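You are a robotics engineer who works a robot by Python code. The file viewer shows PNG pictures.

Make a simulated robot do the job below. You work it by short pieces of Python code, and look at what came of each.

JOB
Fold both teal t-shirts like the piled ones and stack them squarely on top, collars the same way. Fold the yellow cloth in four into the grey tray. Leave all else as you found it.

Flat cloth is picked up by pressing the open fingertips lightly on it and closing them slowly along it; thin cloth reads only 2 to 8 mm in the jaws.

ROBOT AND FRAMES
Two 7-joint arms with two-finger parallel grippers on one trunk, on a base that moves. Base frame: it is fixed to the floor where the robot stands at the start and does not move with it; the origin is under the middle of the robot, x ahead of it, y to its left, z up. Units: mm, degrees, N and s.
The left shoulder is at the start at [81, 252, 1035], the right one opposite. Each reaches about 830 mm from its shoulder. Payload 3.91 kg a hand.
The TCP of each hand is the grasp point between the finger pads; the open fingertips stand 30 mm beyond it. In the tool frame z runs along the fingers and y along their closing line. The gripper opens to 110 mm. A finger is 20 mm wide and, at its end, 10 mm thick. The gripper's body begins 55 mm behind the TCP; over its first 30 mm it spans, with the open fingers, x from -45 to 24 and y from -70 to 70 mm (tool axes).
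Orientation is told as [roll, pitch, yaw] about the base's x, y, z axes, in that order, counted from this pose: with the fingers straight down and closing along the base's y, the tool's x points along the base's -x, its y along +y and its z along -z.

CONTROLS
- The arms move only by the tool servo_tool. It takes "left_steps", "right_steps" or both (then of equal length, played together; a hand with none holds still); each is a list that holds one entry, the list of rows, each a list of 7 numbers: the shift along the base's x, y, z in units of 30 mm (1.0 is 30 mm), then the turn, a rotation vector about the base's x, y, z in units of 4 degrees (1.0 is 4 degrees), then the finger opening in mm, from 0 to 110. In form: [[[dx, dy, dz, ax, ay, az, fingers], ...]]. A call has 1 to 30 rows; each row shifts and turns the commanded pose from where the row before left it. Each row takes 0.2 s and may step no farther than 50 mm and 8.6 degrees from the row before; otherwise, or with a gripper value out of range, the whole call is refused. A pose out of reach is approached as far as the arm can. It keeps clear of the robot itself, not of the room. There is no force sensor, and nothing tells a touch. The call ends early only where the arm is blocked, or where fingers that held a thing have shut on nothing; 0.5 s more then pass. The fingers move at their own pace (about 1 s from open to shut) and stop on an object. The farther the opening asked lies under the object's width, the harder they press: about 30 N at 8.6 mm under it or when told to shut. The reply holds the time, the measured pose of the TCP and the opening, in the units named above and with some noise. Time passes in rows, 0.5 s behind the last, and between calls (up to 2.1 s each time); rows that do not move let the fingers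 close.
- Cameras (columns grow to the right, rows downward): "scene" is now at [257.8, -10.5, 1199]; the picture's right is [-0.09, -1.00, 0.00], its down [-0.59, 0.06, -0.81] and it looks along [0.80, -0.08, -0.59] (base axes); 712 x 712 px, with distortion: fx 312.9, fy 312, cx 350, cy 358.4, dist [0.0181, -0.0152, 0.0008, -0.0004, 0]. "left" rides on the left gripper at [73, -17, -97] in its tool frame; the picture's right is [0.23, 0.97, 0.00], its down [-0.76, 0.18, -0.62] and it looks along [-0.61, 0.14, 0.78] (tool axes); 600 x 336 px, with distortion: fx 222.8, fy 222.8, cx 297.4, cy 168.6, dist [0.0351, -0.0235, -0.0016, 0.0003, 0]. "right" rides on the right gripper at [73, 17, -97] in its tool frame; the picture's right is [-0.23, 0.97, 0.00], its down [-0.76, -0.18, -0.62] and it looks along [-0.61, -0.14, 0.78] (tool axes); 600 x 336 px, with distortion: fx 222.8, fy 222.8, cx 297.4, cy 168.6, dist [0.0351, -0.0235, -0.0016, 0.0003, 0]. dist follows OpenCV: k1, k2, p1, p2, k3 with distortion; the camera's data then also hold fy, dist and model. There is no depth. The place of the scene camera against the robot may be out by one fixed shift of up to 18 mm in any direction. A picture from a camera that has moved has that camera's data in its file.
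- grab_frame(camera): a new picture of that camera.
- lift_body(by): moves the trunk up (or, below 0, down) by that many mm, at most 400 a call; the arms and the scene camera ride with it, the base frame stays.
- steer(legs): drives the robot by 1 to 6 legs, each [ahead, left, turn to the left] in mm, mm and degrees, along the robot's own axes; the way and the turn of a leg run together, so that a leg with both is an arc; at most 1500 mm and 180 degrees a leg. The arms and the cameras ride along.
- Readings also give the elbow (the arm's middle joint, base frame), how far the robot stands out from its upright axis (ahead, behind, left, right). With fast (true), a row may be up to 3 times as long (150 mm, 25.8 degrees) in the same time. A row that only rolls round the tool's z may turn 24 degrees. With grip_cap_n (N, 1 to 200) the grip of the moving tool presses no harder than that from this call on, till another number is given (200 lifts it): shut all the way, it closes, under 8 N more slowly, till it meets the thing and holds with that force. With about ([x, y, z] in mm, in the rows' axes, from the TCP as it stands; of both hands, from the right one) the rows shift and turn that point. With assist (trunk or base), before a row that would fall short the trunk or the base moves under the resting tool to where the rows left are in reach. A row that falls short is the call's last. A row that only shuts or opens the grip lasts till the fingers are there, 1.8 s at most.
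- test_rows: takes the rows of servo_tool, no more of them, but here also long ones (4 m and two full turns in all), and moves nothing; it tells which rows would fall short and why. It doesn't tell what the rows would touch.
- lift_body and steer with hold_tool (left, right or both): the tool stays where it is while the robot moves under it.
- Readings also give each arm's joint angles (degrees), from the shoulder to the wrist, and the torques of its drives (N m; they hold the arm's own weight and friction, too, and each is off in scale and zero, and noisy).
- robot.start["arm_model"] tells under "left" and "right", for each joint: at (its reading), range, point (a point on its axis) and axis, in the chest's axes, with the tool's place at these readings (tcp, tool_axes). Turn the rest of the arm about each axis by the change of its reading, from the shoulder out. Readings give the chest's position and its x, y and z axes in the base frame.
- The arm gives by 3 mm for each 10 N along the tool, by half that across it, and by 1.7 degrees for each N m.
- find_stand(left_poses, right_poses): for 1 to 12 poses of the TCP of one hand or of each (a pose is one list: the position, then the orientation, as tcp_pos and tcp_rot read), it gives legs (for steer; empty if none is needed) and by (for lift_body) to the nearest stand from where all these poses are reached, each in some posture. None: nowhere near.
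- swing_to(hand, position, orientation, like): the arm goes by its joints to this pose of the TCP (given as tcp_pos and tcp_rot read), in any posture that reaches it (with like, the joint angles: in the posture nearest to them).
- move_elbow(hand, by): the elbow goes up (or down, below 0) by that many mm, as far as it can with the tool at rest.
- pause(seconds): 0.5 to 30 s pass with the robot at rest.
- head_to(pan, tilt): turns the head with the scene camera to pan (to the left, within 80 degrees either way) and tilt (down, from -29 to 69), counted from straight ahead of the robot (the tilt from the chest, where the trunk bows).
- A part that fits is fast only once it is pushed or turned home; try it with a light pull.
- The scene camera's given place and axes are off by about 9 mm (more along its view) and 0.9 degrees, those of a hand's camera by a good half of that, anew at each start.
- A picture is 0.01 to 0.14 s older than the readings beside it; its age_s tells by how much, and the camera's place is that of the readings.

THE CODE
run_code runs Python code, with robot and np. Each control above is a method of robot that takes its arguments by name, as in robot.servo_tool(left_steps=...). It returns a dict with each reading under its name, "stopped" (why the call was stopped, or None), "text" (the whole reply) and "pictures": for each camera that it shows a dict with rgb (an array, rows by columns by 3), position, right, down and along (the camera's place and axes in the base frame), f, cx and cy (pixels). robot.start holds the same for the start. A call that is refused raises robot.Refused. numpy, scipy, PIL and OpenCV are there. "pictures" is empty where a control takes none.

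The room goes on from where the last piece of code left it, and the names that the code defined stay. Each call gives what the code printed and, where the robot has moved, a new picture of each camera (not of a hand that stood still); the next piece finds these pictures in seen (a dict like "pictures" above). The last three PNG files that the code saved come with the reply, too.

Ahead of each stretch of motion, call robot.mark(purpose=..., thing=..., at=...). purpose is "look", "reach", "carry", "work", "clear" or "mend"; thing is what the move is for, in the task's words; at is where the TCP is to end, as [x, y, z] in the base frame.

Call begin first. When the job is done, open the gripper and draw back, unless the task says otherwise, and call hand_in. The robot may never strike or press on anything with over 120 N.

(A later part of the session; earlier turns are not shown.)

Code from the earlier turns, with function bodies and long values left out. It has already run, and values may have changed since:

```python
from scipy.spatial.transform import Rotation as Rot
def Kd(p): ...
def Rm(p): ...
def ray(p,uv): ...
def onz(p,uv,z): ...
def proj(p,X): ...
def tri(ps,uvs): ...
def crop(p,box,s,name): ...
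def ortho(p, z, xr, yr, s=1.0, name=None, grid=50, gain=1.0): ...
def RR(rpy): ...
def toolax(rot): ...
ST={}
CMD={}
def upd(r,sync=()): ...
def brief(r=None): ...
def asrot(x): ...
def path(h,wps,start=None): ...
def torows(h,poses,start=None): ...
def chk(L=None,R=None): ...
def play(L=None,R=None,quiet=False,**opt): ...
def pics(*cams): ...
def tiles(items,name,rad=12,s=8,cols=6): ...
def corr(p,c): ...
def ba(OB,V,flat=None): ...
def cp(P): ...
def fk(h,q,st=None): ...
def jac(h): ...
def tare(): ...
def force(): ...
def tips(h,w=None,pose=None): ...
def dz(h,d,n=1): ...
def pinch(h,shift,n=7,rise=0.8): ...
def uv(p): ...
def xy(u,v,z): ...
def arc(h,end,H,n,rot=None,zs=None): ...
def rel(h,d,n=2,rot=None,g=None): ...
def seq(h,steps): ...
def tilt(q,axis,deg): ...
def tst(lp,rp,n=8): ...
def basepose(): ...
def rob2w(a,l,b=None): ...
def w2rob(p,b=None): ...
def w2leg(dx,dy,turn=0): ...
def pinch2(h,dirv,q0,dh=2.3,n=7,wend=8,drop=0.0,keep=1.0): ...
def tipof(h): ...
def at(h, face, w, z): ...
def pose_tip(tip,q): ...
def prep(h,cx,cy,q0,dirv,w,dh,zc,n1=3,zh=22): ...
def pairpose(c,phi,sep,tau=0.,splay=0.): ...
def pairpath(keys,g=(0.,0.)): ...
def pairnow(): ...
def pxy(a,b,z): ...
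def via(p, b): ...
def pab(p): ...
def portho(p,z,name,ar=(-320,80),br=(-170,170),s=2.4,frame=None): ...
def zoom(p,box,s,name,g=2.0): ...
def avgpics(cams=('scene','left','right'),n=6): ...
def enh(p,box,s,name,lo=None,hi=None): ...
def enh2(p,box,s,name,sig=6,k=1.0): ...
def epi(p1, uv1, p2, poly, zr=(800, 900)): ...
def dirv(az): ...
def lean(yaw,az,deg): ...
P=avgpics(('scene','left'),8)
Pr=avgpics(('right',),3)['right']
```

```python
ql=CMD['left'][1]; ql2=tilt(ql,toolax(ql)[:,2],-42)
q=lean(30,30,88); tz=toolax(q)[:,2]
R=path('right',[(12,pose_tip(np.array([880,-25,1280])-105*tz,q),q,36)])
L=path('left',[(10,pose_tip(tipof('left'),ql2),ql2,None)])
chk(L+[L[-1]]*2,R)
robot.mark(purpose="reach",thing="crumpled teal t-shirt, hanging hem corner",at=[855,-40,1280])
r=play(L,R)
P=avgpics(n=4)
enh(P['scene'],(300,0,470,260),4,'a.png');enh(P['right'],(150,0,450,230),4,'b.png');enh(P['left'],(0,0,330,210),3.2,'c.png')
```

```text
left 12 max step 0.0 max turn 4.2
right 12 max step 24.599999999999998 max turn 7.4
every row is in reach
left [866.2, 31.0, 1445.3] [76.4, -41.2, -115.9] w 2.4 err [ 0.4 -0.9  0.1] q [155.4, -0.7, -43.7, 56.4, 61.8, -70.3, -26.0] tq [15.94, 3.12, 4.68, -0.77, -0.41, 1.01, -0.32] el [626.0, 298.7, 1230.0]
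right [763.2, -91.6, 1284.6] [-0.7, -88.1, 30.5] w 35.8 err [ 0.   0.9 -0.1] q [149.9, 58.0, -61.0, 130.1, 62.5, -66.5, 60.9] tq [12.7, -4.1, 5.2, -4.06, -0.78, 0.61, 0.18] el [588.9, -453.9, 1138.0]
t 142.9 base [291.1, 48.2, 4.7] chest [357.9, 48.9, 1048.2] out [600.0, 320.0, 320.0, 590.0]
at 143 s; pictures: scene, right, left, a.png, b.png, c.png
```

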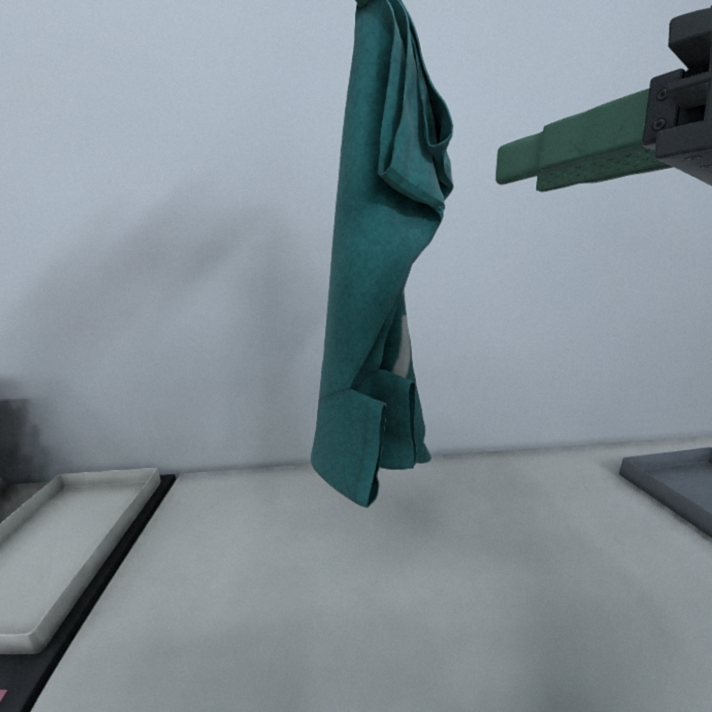

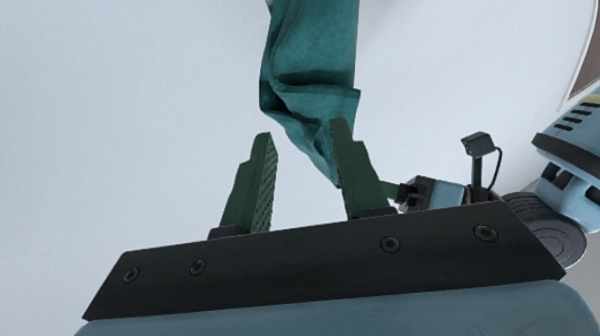

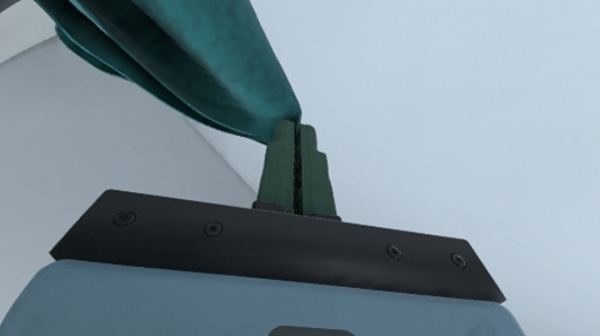

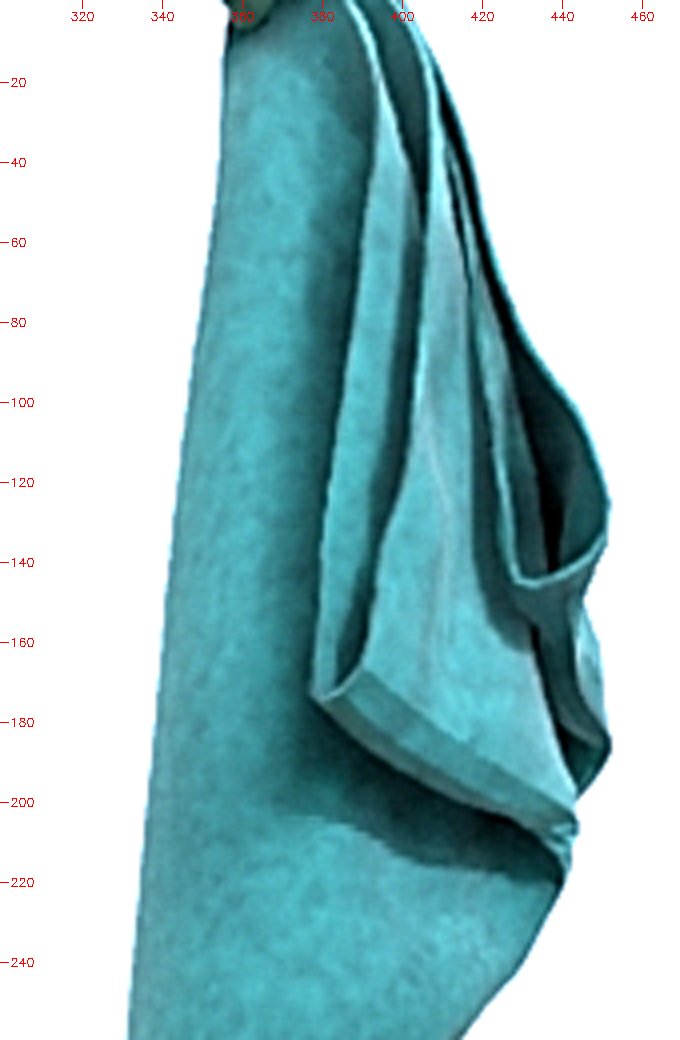

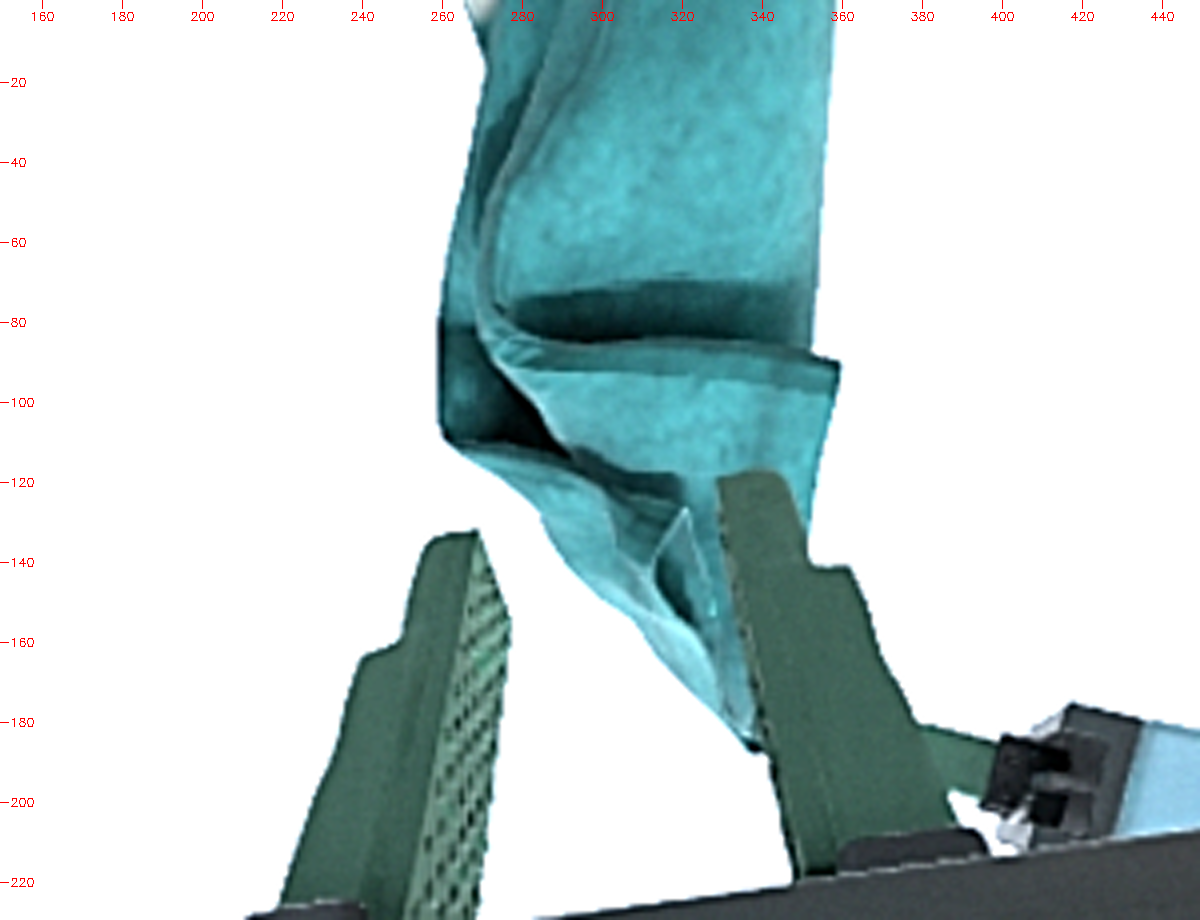

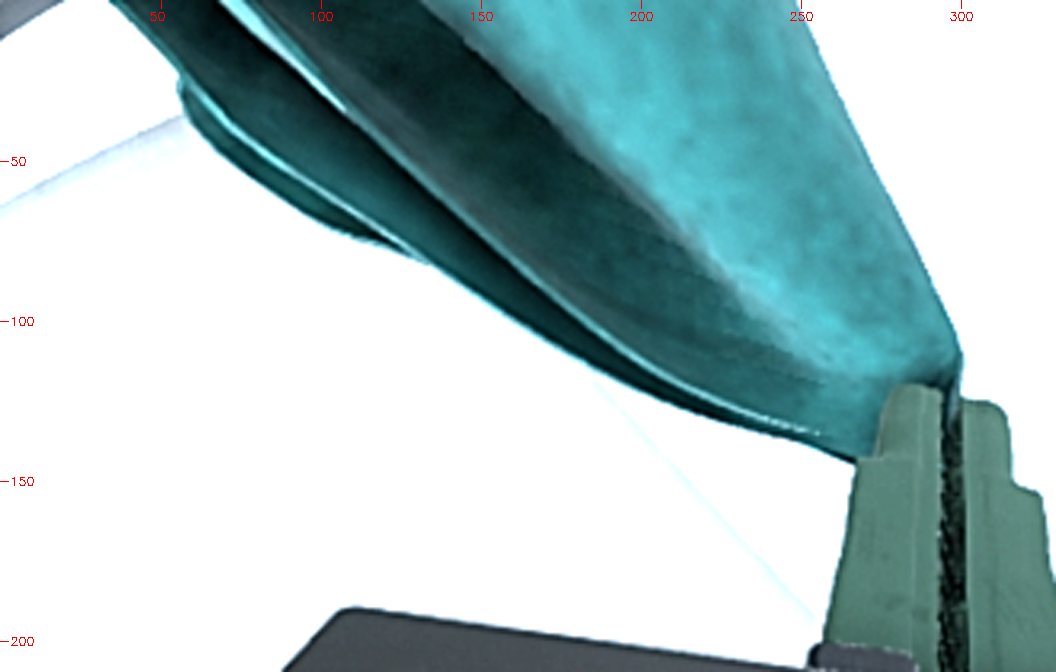

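```python
for n,a,b in [('corner',(430,145),(321,126.5)),('right layer',(451,130),(312.5,143)),('crease',(452,187),(260,108)),('near corner',(379,174),(359,90)),('near crease',(443,206),(272,85)),('kink',(445,150),(301,124)),('left layer up',(423,110),(328,152))]:
    X,e=tri([P['scene'],P['right']],[a,b]); print(n,X.round(1),np.round(e[0],1))
print(tipof('right'))
enh(P['right'],(250,90,370,200),9,'a.png');enh(P['scene'],(400,70,470,220),7,'b.png')
```

```text
corner [ 843.9  -29.9 1316.9] 0.0
right layer [ 839.9  -44.6 1326.3] 0.7
crease [ 898.4  -68.2 1297.3] 1.5
near corner [ 833.9   11.  1294.2] 0.3
near crease [ 879.9  -54.5 1276.3] 2.9
kink [ 856.2  -44.9 1314.5] 2.7
left layer up [ 845.4  -25.6 1344.8] 4.5
[ 789.12272633  -77.46801842 1283.66444715]
at 143 s; pictures: a.png, b.png
```

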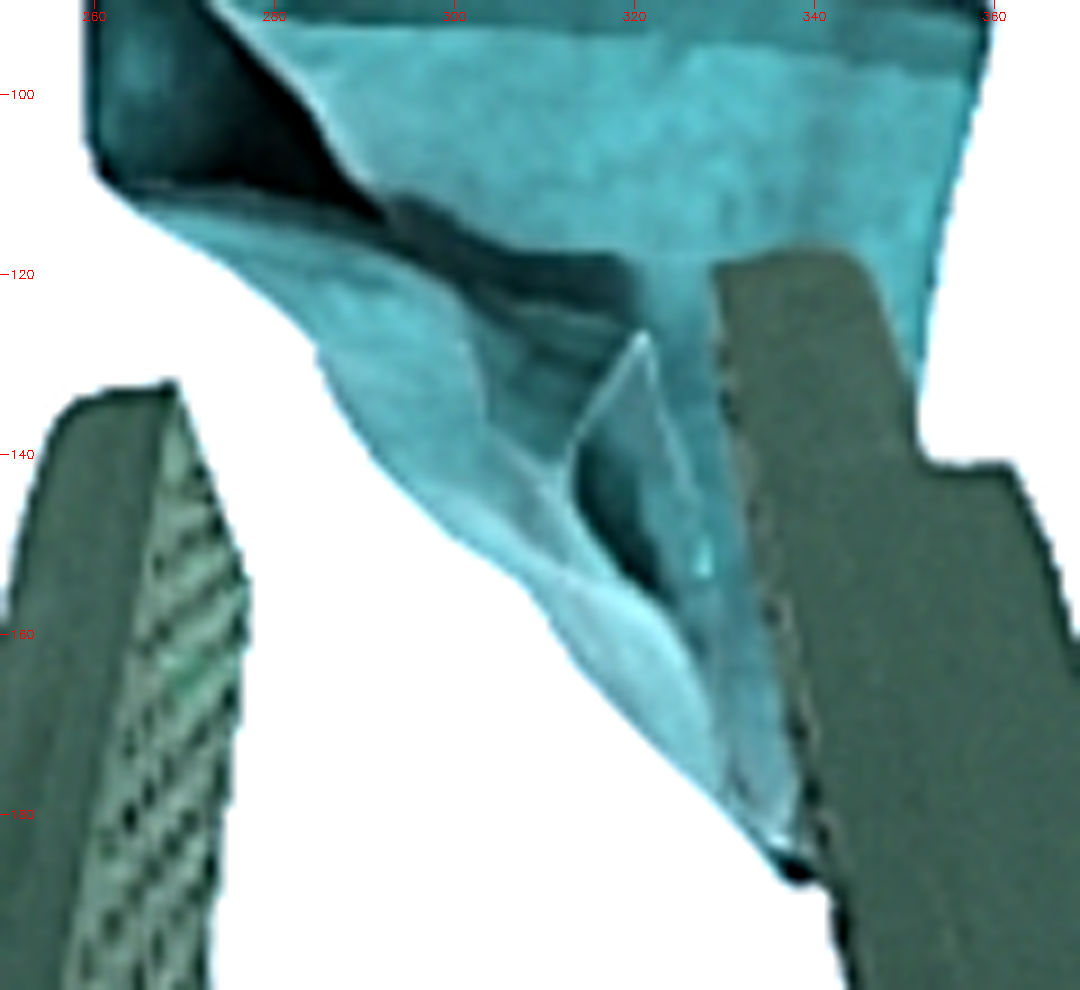

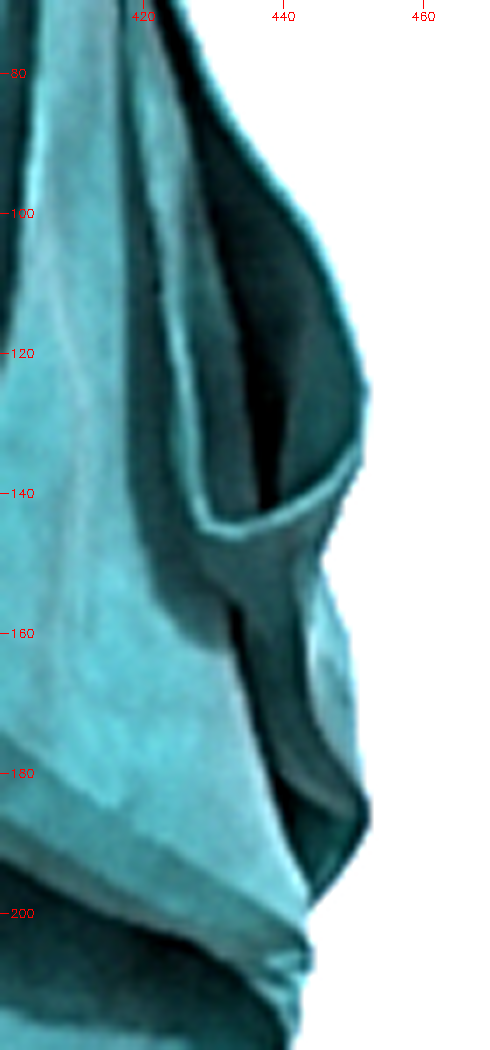

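```python
tl=tipof('left'); Z=np.array([0,0,1.])
for rot,nt,az in [(45,[900,110,1430],25),(50,[900,140,1420],30),(40,[900,90,1440],22)]:
    ql=tilt(CMD['left'][1],Z,rot); Rz=Rot.from_euler('z',rot,degrees=True)
    cn=np.array(nt)+Rz.apply(np.array([843,-36,1324])-tl)
    q=lean(az,az,88); tz=toolax(q)[:,2]
    L=path('left',[(8,pose_tip(nt,ql),ql,None),(4,None,None,None)])
    R=path('right',[(8,pose_tip(cn-60*tz,q),q,36),(4,pose_tip(cn+22*tz,q),None,None)])
    print(rot,cn.round());chk(L,R)
```

```text
45 [ 903.   41. 1314.]
left 12 max step 15.0 max turn 5.64
right 12 max step 23.400000000000002 max turn 0.64
every row is in reach
50 [ 909.   71. 1304.]
left 12 max step 20.7 max turn 6.24
right 12 max step 22.5 max turn 0.0
every row is in reach
40 [ 897.   21. 1324.]
left 12 max step 11.4 max turn 5.0
right 12 max step 24.3 max turn 1.0
every row is in reach
at 143 s; pictures: scene
```

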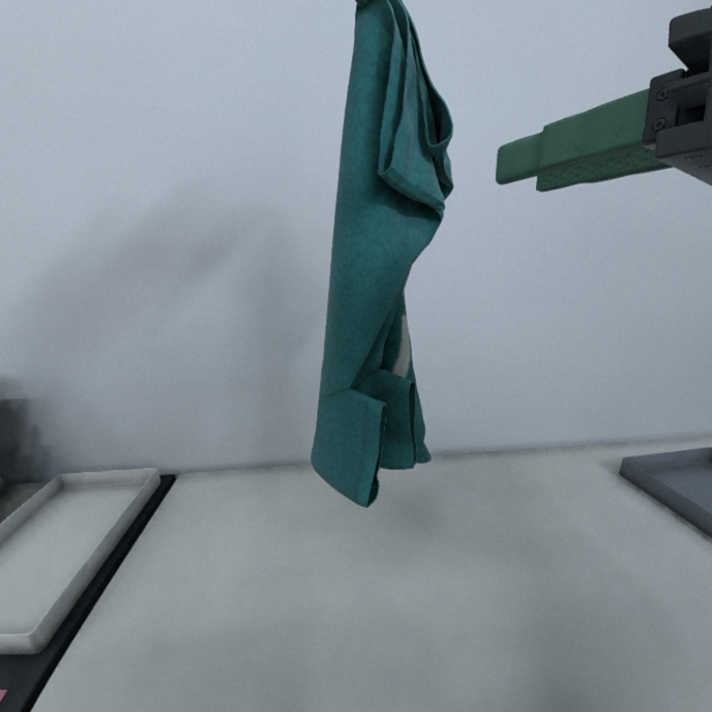

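```python
rot,nt,az=50,[905,125,1425],24
ql=tilt(CMD['left'][1],Z,rot); Rz=Rot.from_euler('z',rot,degrees=True)
cn=np.array(nt)+Rz.apply(np.array([843,-36,1324])-tl)
q=lean(az,az,88); tz=toolax(q)[:,2]
L=path('left',[(9,pose_tip(nt,ql),ql,None)])
R=path('right',[(9,pose_tip(cn-60*tz,q),q,32)])
chk(L+[L[-1]]*4,R+path('right',[(4,pose_tip(cn+25*tz,q),None,None)],start=R[-1]));print(cn)
r=play(L,R)
```

```text
left 13 max step 9.6 max turn 5.56
right 13 max step 21.299999999999997 max turn 0.68
every row is in reach
[ 913.85724894   56.21374308 1309.        ]
left [877.2, 116.7, 1430.5] [76.4, -41.4, -65.7] w 2.4 err [ 0.7 -0.7  0.3] q [162.8, -3.5, -60.9, 54.8, 33.4, -95.1, 2.3] tq [15.06, 4.42, 4.09, -2.02, -0.8, 0.66, -0.14] el [604.0, 276.2, 1257.1]
right [831.9, 21.1, 1311.3] [-6.7, -88.1, 30.5] w 32.8 err [ 0.2  1.5 -0.8] q [152.3, 32.8, -69.2, 111.4, 47.0, -73.9, 66.6] tq [17.41, -1.51, 6.61, -3.5, -0.82, 0.43, 0.21] el [662.0, -335.0, 1187.2]
t 145.6 base [291.1, 48.2, 4.7] chest [358.1, 49.0, 1047.9] out [620.0, 320.0, 310.0, 480.0]
at 146 s; pictures: scene, right, left
```

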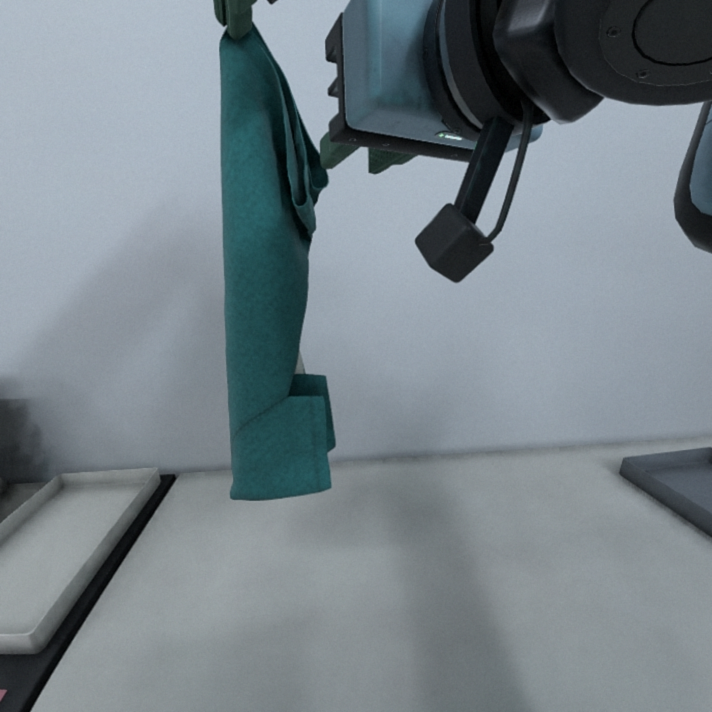

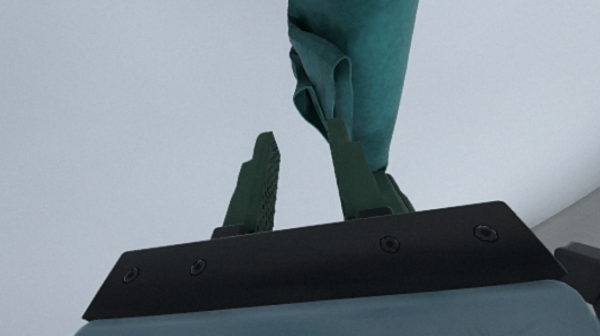

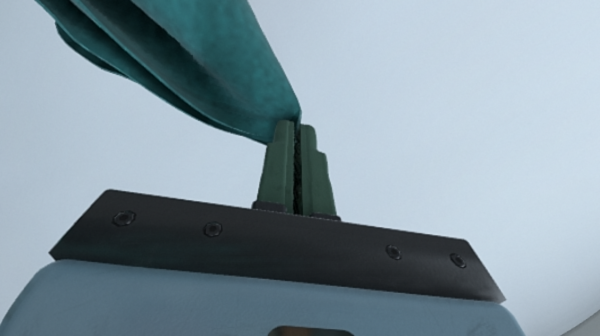

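```python
P=avgpics(('scene','right'),3)
u,v=proj(P['scene'],cn)[0].astype(int);print(u,v,proj(P['right'],cn))
enh(P['scene'],(max(u-90,0),max(v-110,0),u+70,v+90),5,'a.png');enh(P['right'],(230,40,400,200),6,'b.png')
```

```text
322 178 [[298.95002229  99.92641922]]
at 151 s; pictures: a.png, b.png
```

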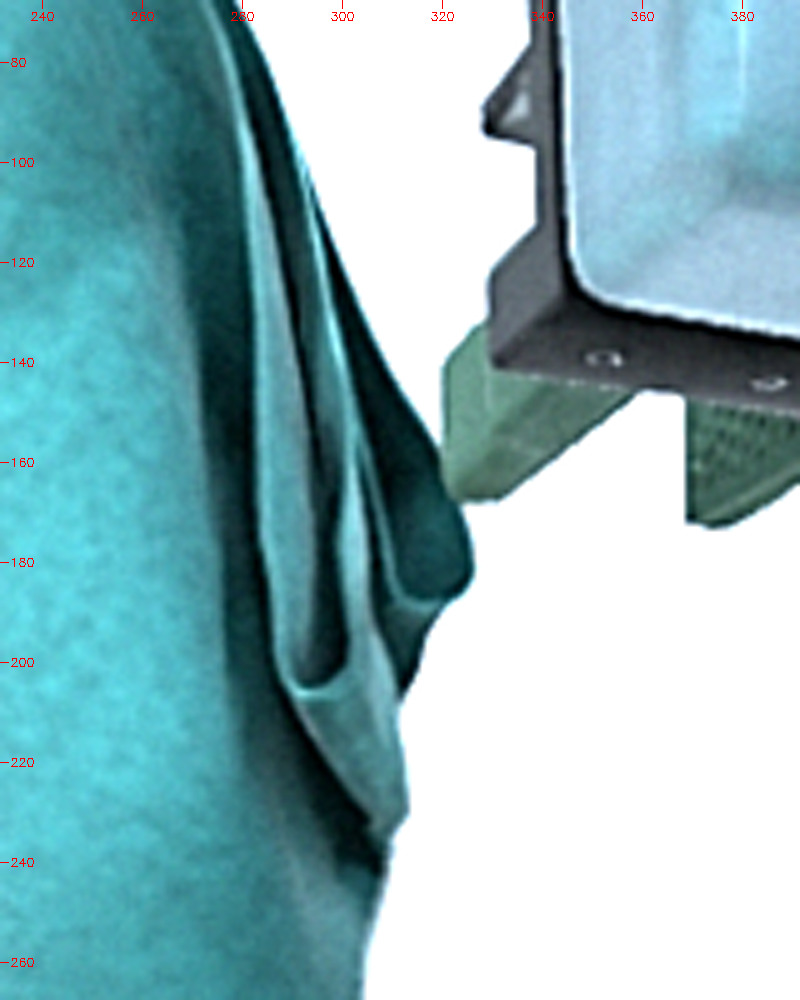

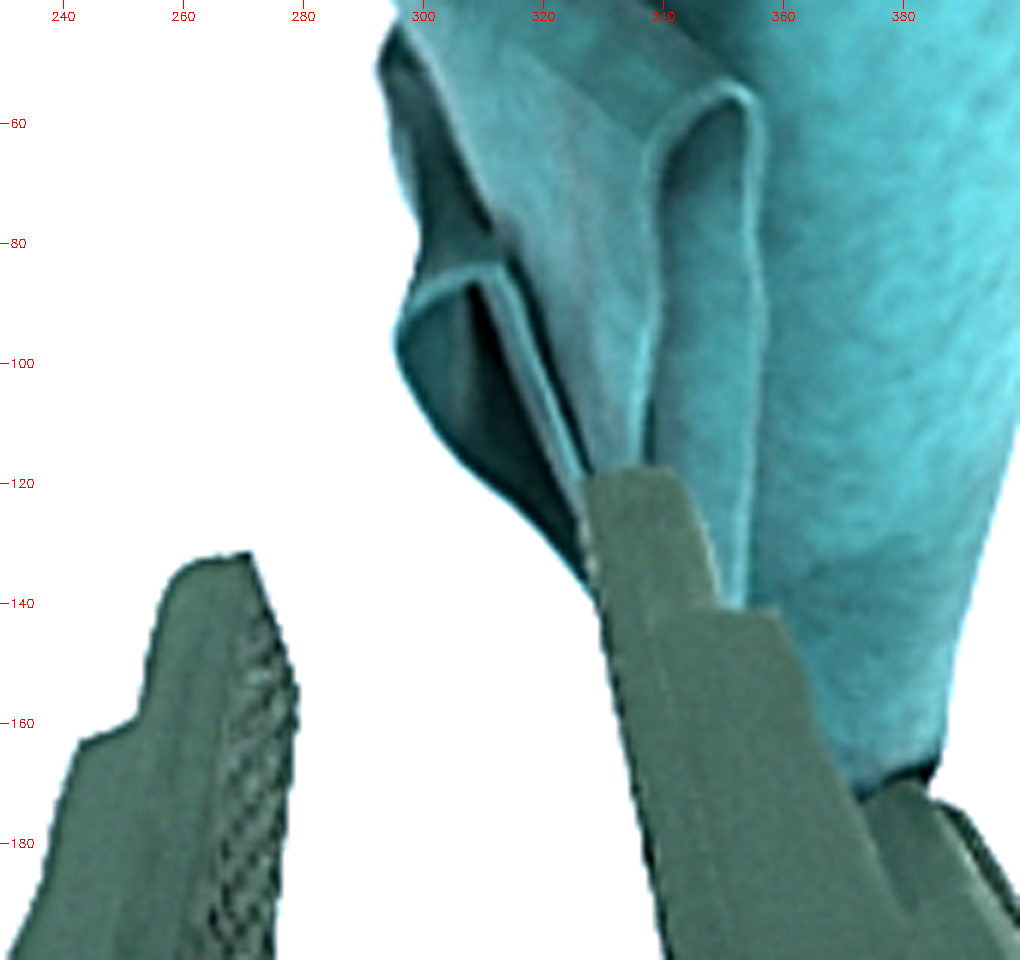

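```python
def intool(h,X):
    T=toolax(RR(ST[h+'_tcp_rot'])); return np.round(T.T@(np.array(X)-np.array(ST[h+'_tcp_pos']))-[0,0,30],1)
for n,a,b in [('far L',(311.5,188.5),(312.5,84)),('far R',(326,181),(296,96)),('far up L',(304,158),(323,110)),('near R',(301,198),(338,65)),('near R up',(299.5,175),(338,93)),('near L',(290.5,204),(355,56)),('near crease',(311,233),(297,40)),('far crease',(312,206),(293,50))]:
    X,e=tri([P['scene'],P['right']],[a,b]); print(n,X.round(1),np.round(e[0],1),intool('right',X))
print(toolax(CMD['right'][1]).round(2))
```

```text
far L [ 904.9   67.2 1298. ] 0.6 [10.4 12.7 55.8]
far R [ 911.8   53.4 1305.4] 1.2 [ 3.1 -2.7 56.3]
far up L [ 907.1   73.4 1323.9] 1.1 [-15.6  17.5  59.5]
near R [ 876.1   75.2 1283.8] 1.4 [25.3 31.8 33.2]
near R up [ 881.8   76.  1303.8] 0.9 [ 5.2 30.1 38. ]
near L [ 868.3   83.7 1278.8] 0.3 [30.4 42.6 29.6]
near crease [ 926.5   70.4 1263.9] 3.6 [43.8  7.1 77.9]
far crease [ 937.1   69.2 1281.6] 6.5 [25.8  1.7 86.6]
[[-0.03 -0.41  0.91]
 [-0.01  0.91  0.41]
 [-1.    0.   -0.03]]
at 151 s; pictures: none, as the robot has not moved
```

```python
T=toolax(CMD['right'][1])
R=seq('right',[(3,T@[3,1.5,38],None,27),(4,T@[0,0,38],None,None)]);chk(None,R)
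r=play(None,R)
P=avgpics(('scene','right'),3)
enh(P['scene'],(232,68,392,268),5,'a.png');enh(P['right'],(230,40,400,220),6,'b.png')
```

```text
right 7 max step 13.8 max turn 0.0
every row is in reach
left [877.4, 116.7, 1430.1] [76.3, -41.4, -65.6] w 2.4 err [ 0.9 -0.7 -0.1] q [162.6, -3.3, -60.9, 55.0, 33.4, -95.2, 2.5] tq [15.42, 4.28, 4.32, -1.83, -0.87, 0.65, -0.3] el [604.1, 276.9, 1256.8]
right [900.3, 52.4, 1305.3] [-4.1, -87.9, 27.9] w 26.8 err [-0.1  0.5 -1.2] q [148.9, 26.3, -72.4, 98.1, 42.4, -65.8, 63.2] tq [20.21, -0.86, 7.27, -2.1, -0.8, 0.44, 0.23] el [682.9, -298.8, 1177.9]
t 153.6 base [291.0, 48.1, 4.7] chest [357.9, 48.9, 1048.5] out [640.0, 320.0, 310.0, 450.0]
at 155 s; pictures: scene, right, a.png, b.png
```

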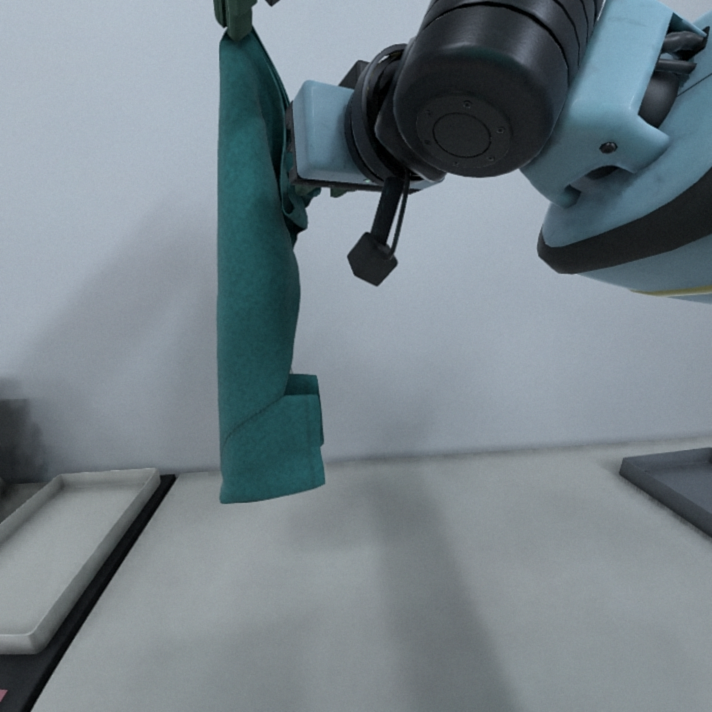

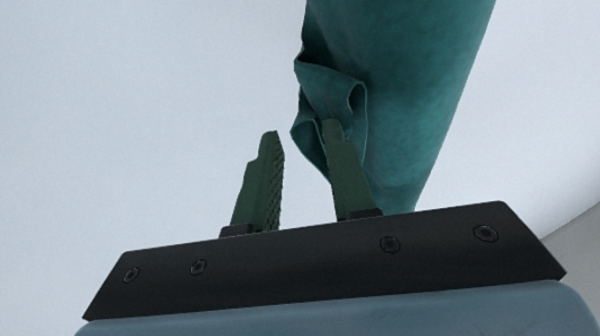

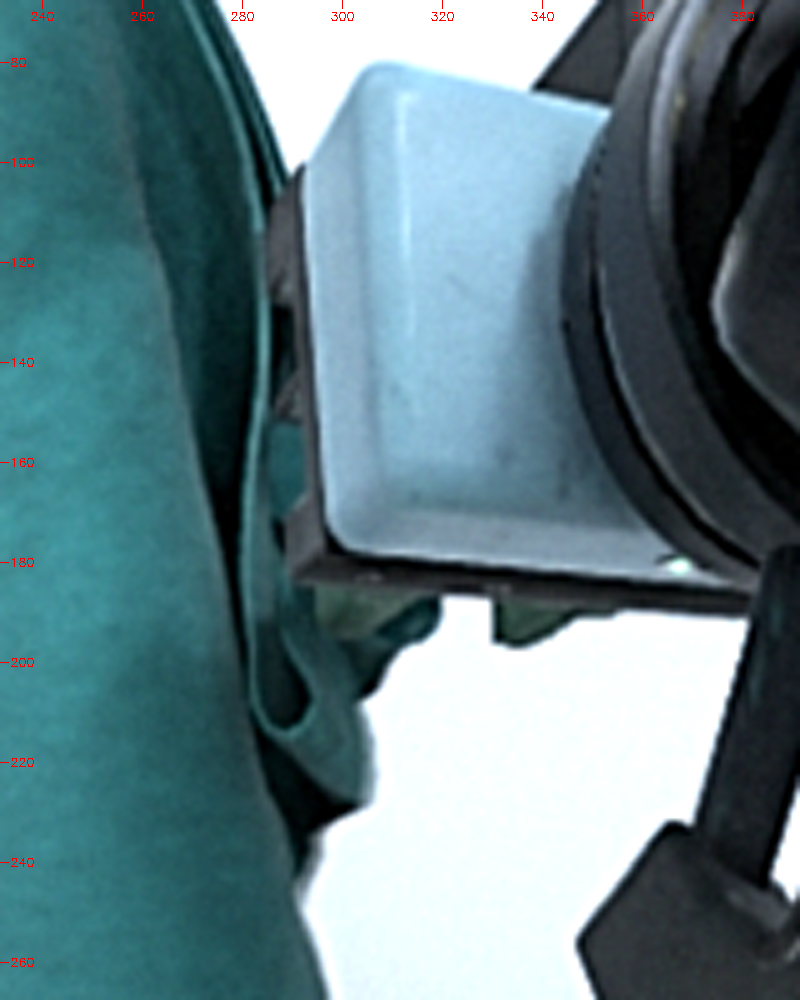

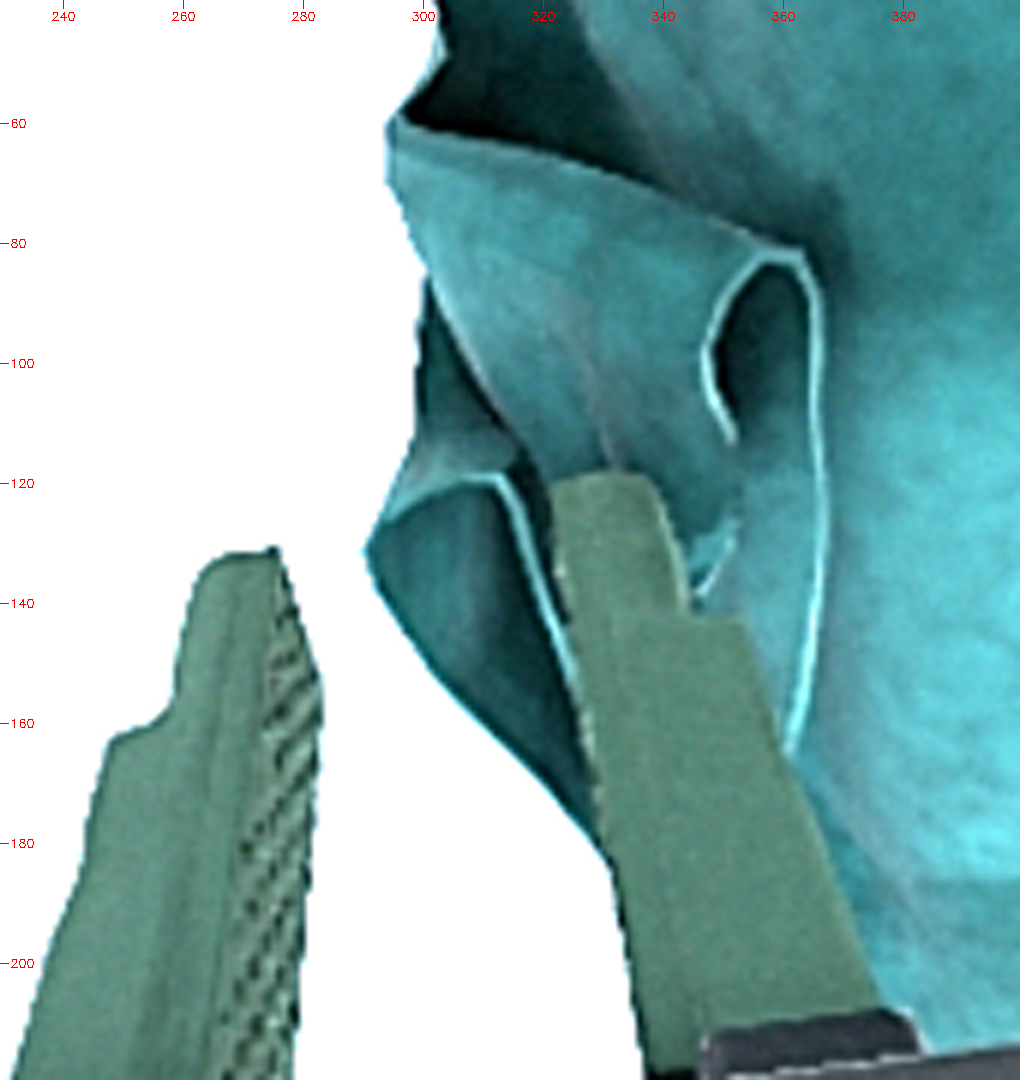

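```python
for n,a,b in [('far R',(319.5,189),(291,131)),('far bottom',(313,196),(303,120)),('near U',(287,214),(359,82)),('near crease',(305,228),(296,60))]:
    X,e=tri([P['scene'],P['right']],[a,b]); print(n,X.round(1),np.round(e[0],1),intool('right',X))
T=toolax(RR(ST['right_tcp_rot']));tp=np.array(ST['right_tcp_pos'])+30*T[:,2]
for d in ([10,13.4,0],[10,-13.4,0],[10,0,-10],[0,0,0],[0,0,-10],[0,0,10]): print(d,proj(P['right'],tp+T@d).round(1),proj(P['scene'],tp+T@d).round(1))
```

```text
far R [ 936.4   60.9 1304.8] 0.5 [-0.8 -6.8  6.5]
far bottom [ 926.7   67.6 1296.2] 0.7 [8.  3.2 0.6]
near U [ 899.7   91.6 1275.7] 0.4 [ 29.   36.1 -13.6]
near crease [ 947.5   79.1 1266.9] 1.1 [36.3  5.5 25.4]
[10, 13.4, 0] [[318.  115.1]] [[303.5 197.8]]
[10, -13.4, 0] [[276.1 124. ]] [[327.8 199.7]]
[10, 0, -10] [[296.7 127.4]] [[319.3 196.6]]
[0, 0, 0] [[300.3 133.4]] [[315.3 188.1]]
[0, 0, -10] [[300.4 141.6]] [[318.8 185.6]]
[0, 0, 10] [[300.1 126. ]] [[312.  190.4]]
at 155 s; pictures: none, as the robot has not moved
```

```python
T=toolax(CMD['right'][1])
robot.mark(purpose="mend",thing="crumpled teal t-shirt, hanging hem corner",at=list(CMD['right'][0]+T@[-7,-14,0]))
R=seq('right',[(3,T@[-2,-2,-28],None,24),(3,T@[-5,-11,-2],None,None)])
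r=play(None,R)
P=avgpics(('scene','right'),3)
enh(P['scene'],(232,68,392,268),5,'a.png');enh(P['right'],(230,40,400,220),6,'b.png')
```

```text
left [877.5, 116.8, 1430.1] [76.3, -41.4, -65.6] w 2.4 err [ 1.  -0.6 -0.1] q [162.6, -3.3, -60.9, 55.1, 33.4, -95.2, 2.5] tq [15.84, 3.92, 4.48, -2.06, -0.89, 0.66, -0.16] el [604.1, 276.9, 1256.8]
right [878.2, 28.1, 1313.6] [-5.2, -87.9, 29.0] w 23.8 err [-0.3  0.2 -0.9] q [150.4, 30.4, -71.2, 103.0, 45.3, -67.8, 63.0] tq [19.11, -1.9, 7.22, -2.86, -0.72, 0.52, 0.19] el [672.2, -322.0, 1181.9]
t 156.4 base [291.1, 48.2, 4.7] chest [357.9, 48.9, 1048.7] out [620.0, 320.0, 310.0, 470.0]
at 158 s; pictures: scene, right, a.png, b.png
```

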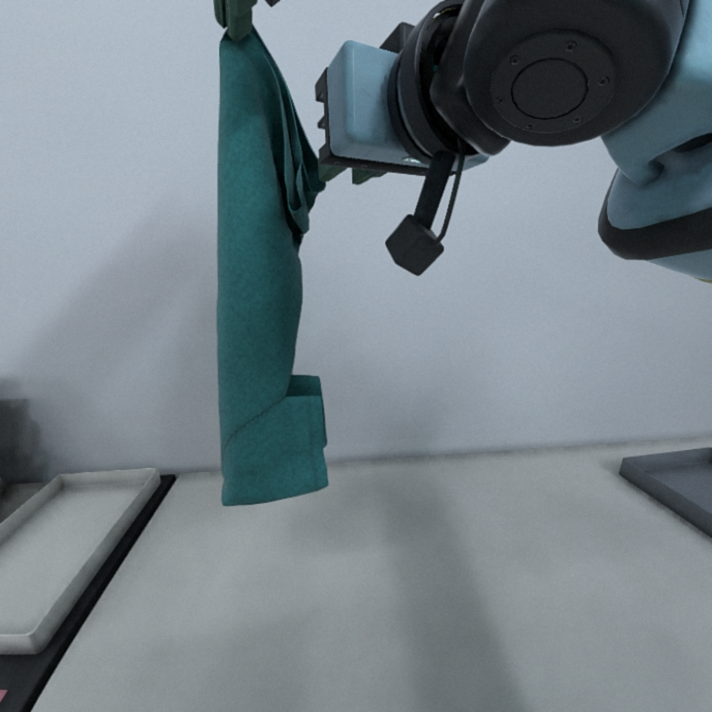

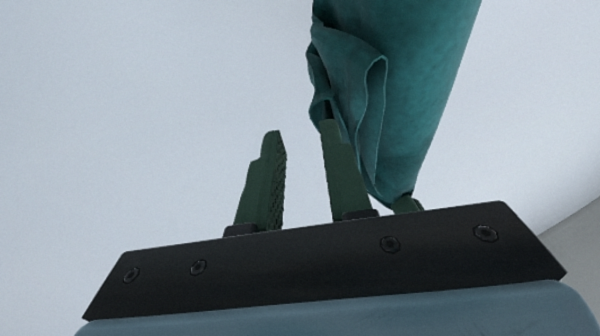

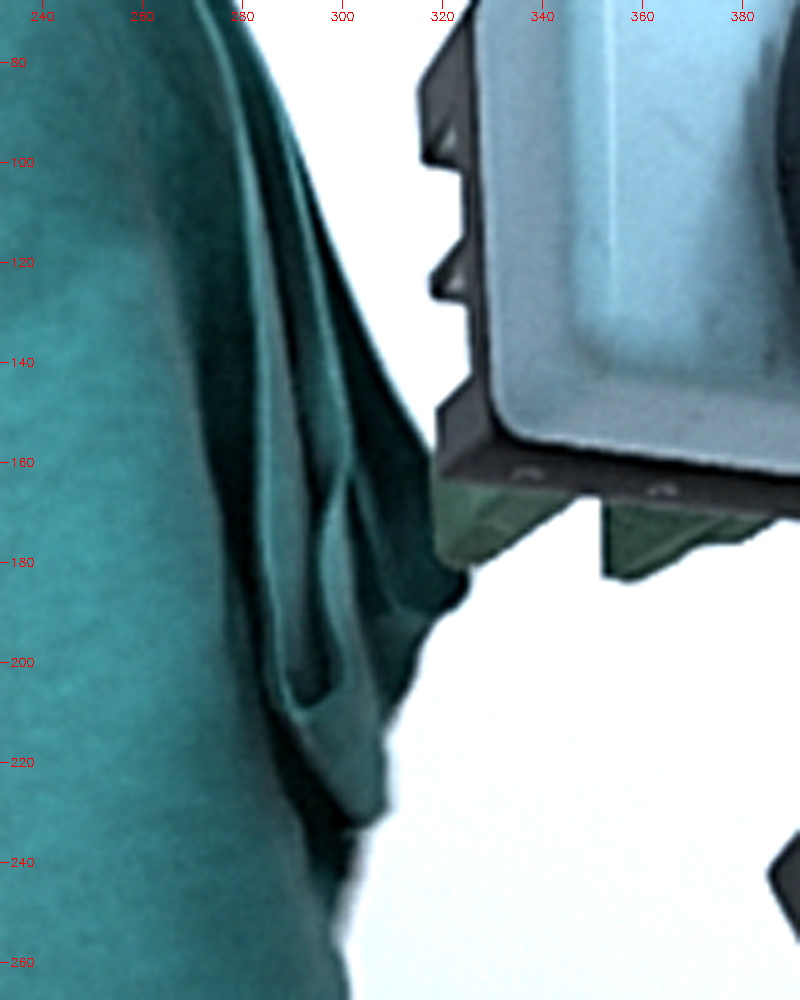

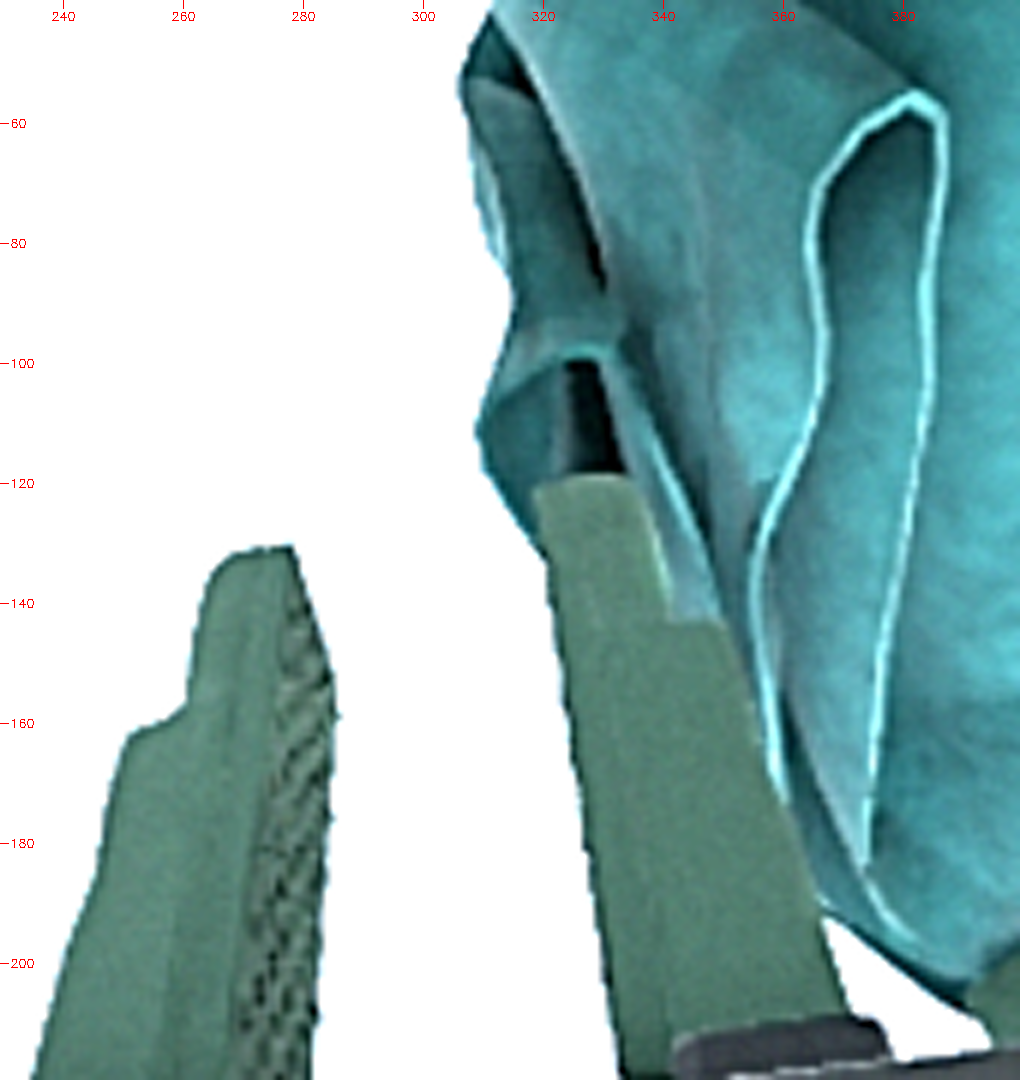

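```python
out=[]
for n,a,b in [('far R',(325.5,184),(309.5,111)),('far L',(311,190),(332,98)),('far R up',(319,161),(320,132))]:
    X,e=tri([P['scene'],P['right']],[a,b]); out.append(intool('right',X)); print(n,X.round(1),np.round(e[0],1),out[-1])
yc=(out[0][1]+out[1][1])/2; zc=(out[0][2]+out[1][2])/2
d=np.array([out[1][0]-15,yc+1-17,0]); print(d,zc)
if abs(d[0])<12 and abs(d[1])<10 and 3<zc<25:
    T=toolax(CMD['right'][1])
    r=play(None,seq('right',[(2,T@(d+[0,0,max(zc-6,0)]),None,None),(4,T@[0,0,24],None,None)]))
    P=avgpics(('scene','right'),3)
    enh(P['scene'],(232,68,392,268),5,'a.png');enh(P['right'],(230,40,400,220),6,'b.png')
```

```text
far R [ 915.4   53.9 1304.9] 0.7 [ 7.1  8.6 14.7]
far L [ 907.2   67.7 1298.3] 0.3 [13.7 24.6 13. ]
far R up [ 919.3   60.  1325.6] 1.2 [-13.9  12.6  20. ]
[-1.3  0.6  0. ] 13.85
left [877.5, 117.0, 1430.1] [76.3, -41.4, -65.6] w 2.4 err [ 1.  -0.4 -0.1] q [162.8, -3.4, -60.9, 54.8, 33.4, -95.1, 2.4] tq [16.18, 3.77, 4.52, -2.08, -0.82, 0.72, -0.22] el [604.1, 276.0, 1256.0]
right [907.9, 42.6, 1313.3] [-4.5, -87.9, 28.3] w 23.8 err [ 0.5  1.2 -1.4] q [149.9, 27.2, -72.9, 96.4, 44.2, -63.9, 61.5] tq [21.07, -1.15, 7.42, -2.15, -0.75, 0.41, 0.2] el [678.8, -304.0, 1181.0]
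t 159.5 base [291.1, 48.1, 4.7] chest [358.0, 48.9, 1047.9] out [650.0, 320.0, 310.0, 450.0]
at 160 s; pictures: scene, right, a.png, b.png
```

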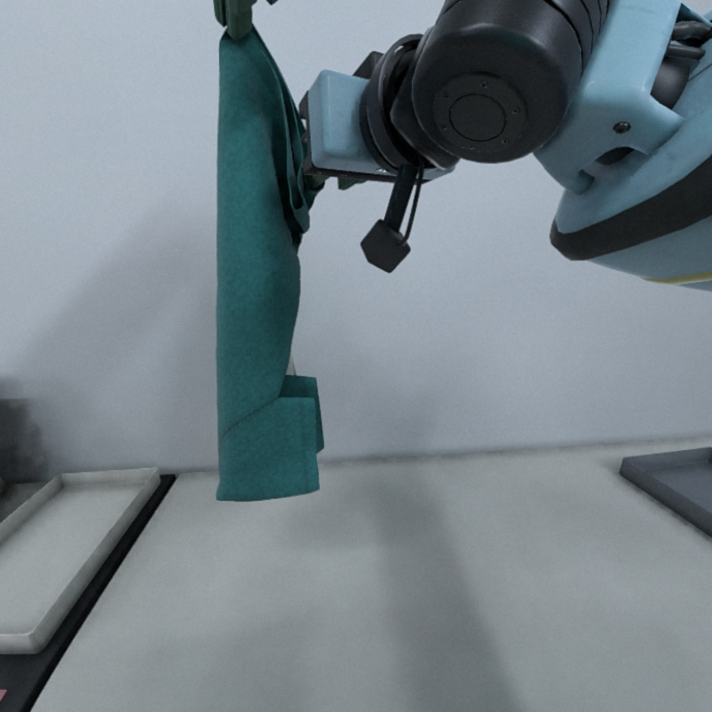

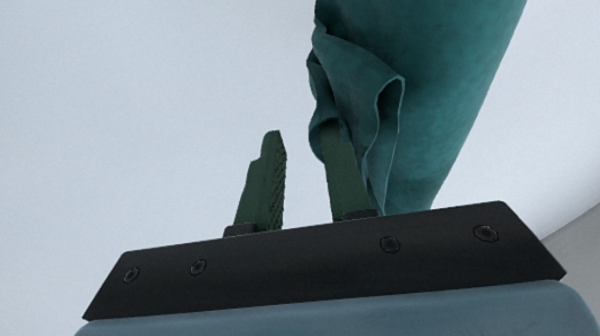

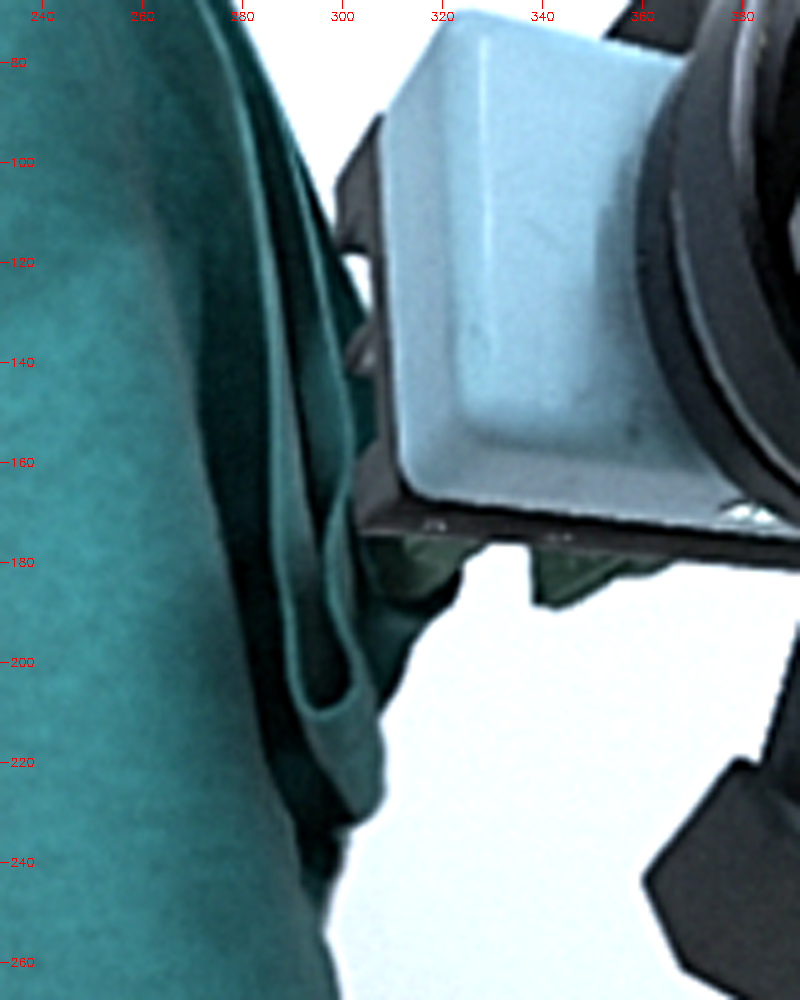

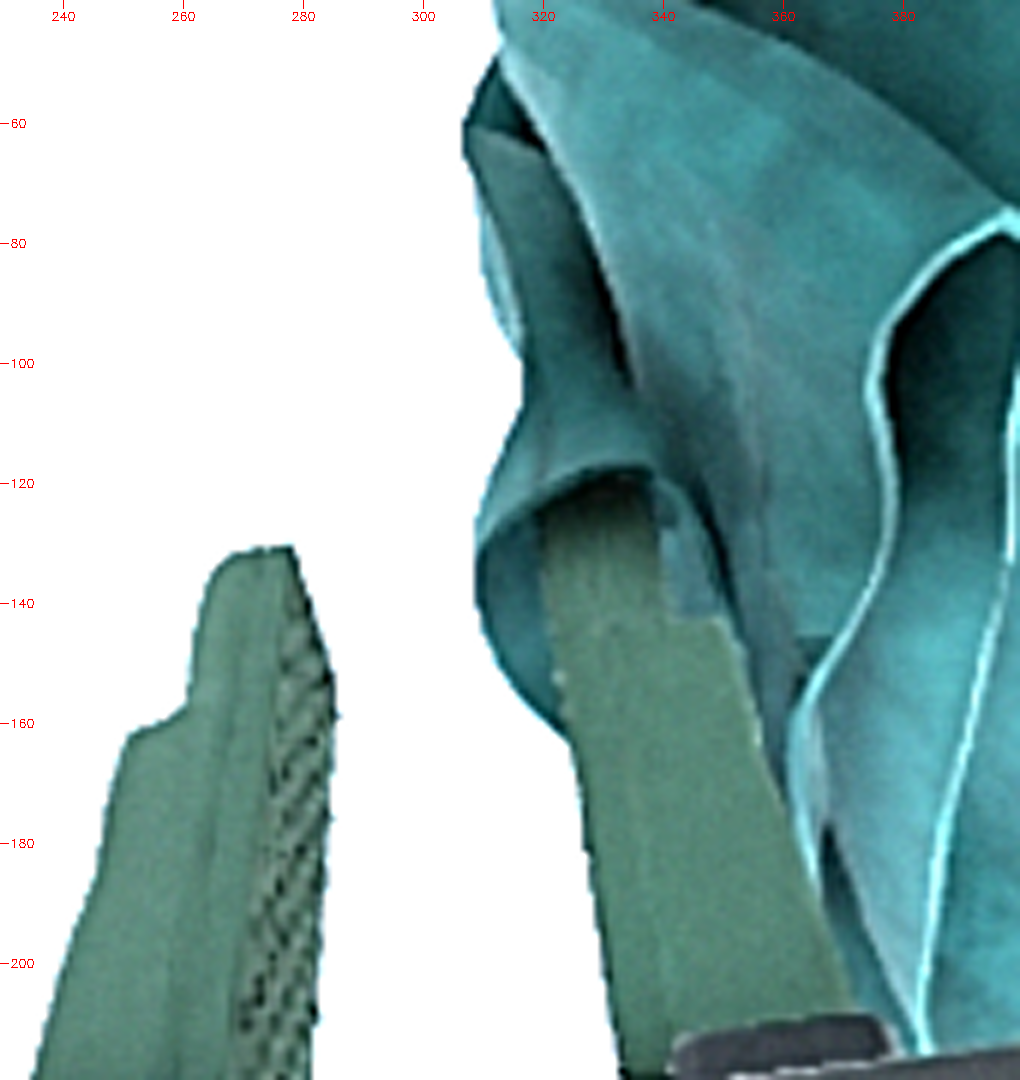

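```python
T=toolax(CMD['right'][1])
robot.mark(purpose="work",thing="crumpled teal t-shirt, take hem corner",at=list(CMD['right'][0]+T@[0,7,8]))
r=play(None,seq('right',[(2,T@[0,1,8],None,20),(2,T@[0,5,1],None,8),(1,[0,0,0],None,0),(1,[0,0,0],None,0)]))
P=avgpics(('right',),2);enh(P['right'],(230,40,400,220),5,'b.png')
```

```text
left [877.5, 116.9, 1430.1] [76.3, -41.4, -65.6] w 2.4 err [ 1.  -0.5 -0.1] q [162.8, -3.4, -60.9, 54.8, 33.4, -95.1, 2.4] tq [15.85, 3.94, 4.76, -1.5, -0.93, 0.59, -0.19] el [603.9, 277.0, 1255.9]
right [913.3, 51.4, 1313.5] [-4.8, -87.9, 28.5] w 1.9 err [ 0.2  0.9 -0.9] q [149.6, 25.5, -73.0, 94.4, 43.6, -63.6, 61.3] tq [20.99, -0.76, 7.33, -2.39, -0.71, 0.49, 0.22] el [682.0, -295.0, 1181.1]
t 162.3 base [291.1, 48.2, 4.7] chest [358.1, 49.0, 1047.9] out [650.0, 320.0, 310.0, 440.0]
at 163 s; pictures: scene, right, b.png
```

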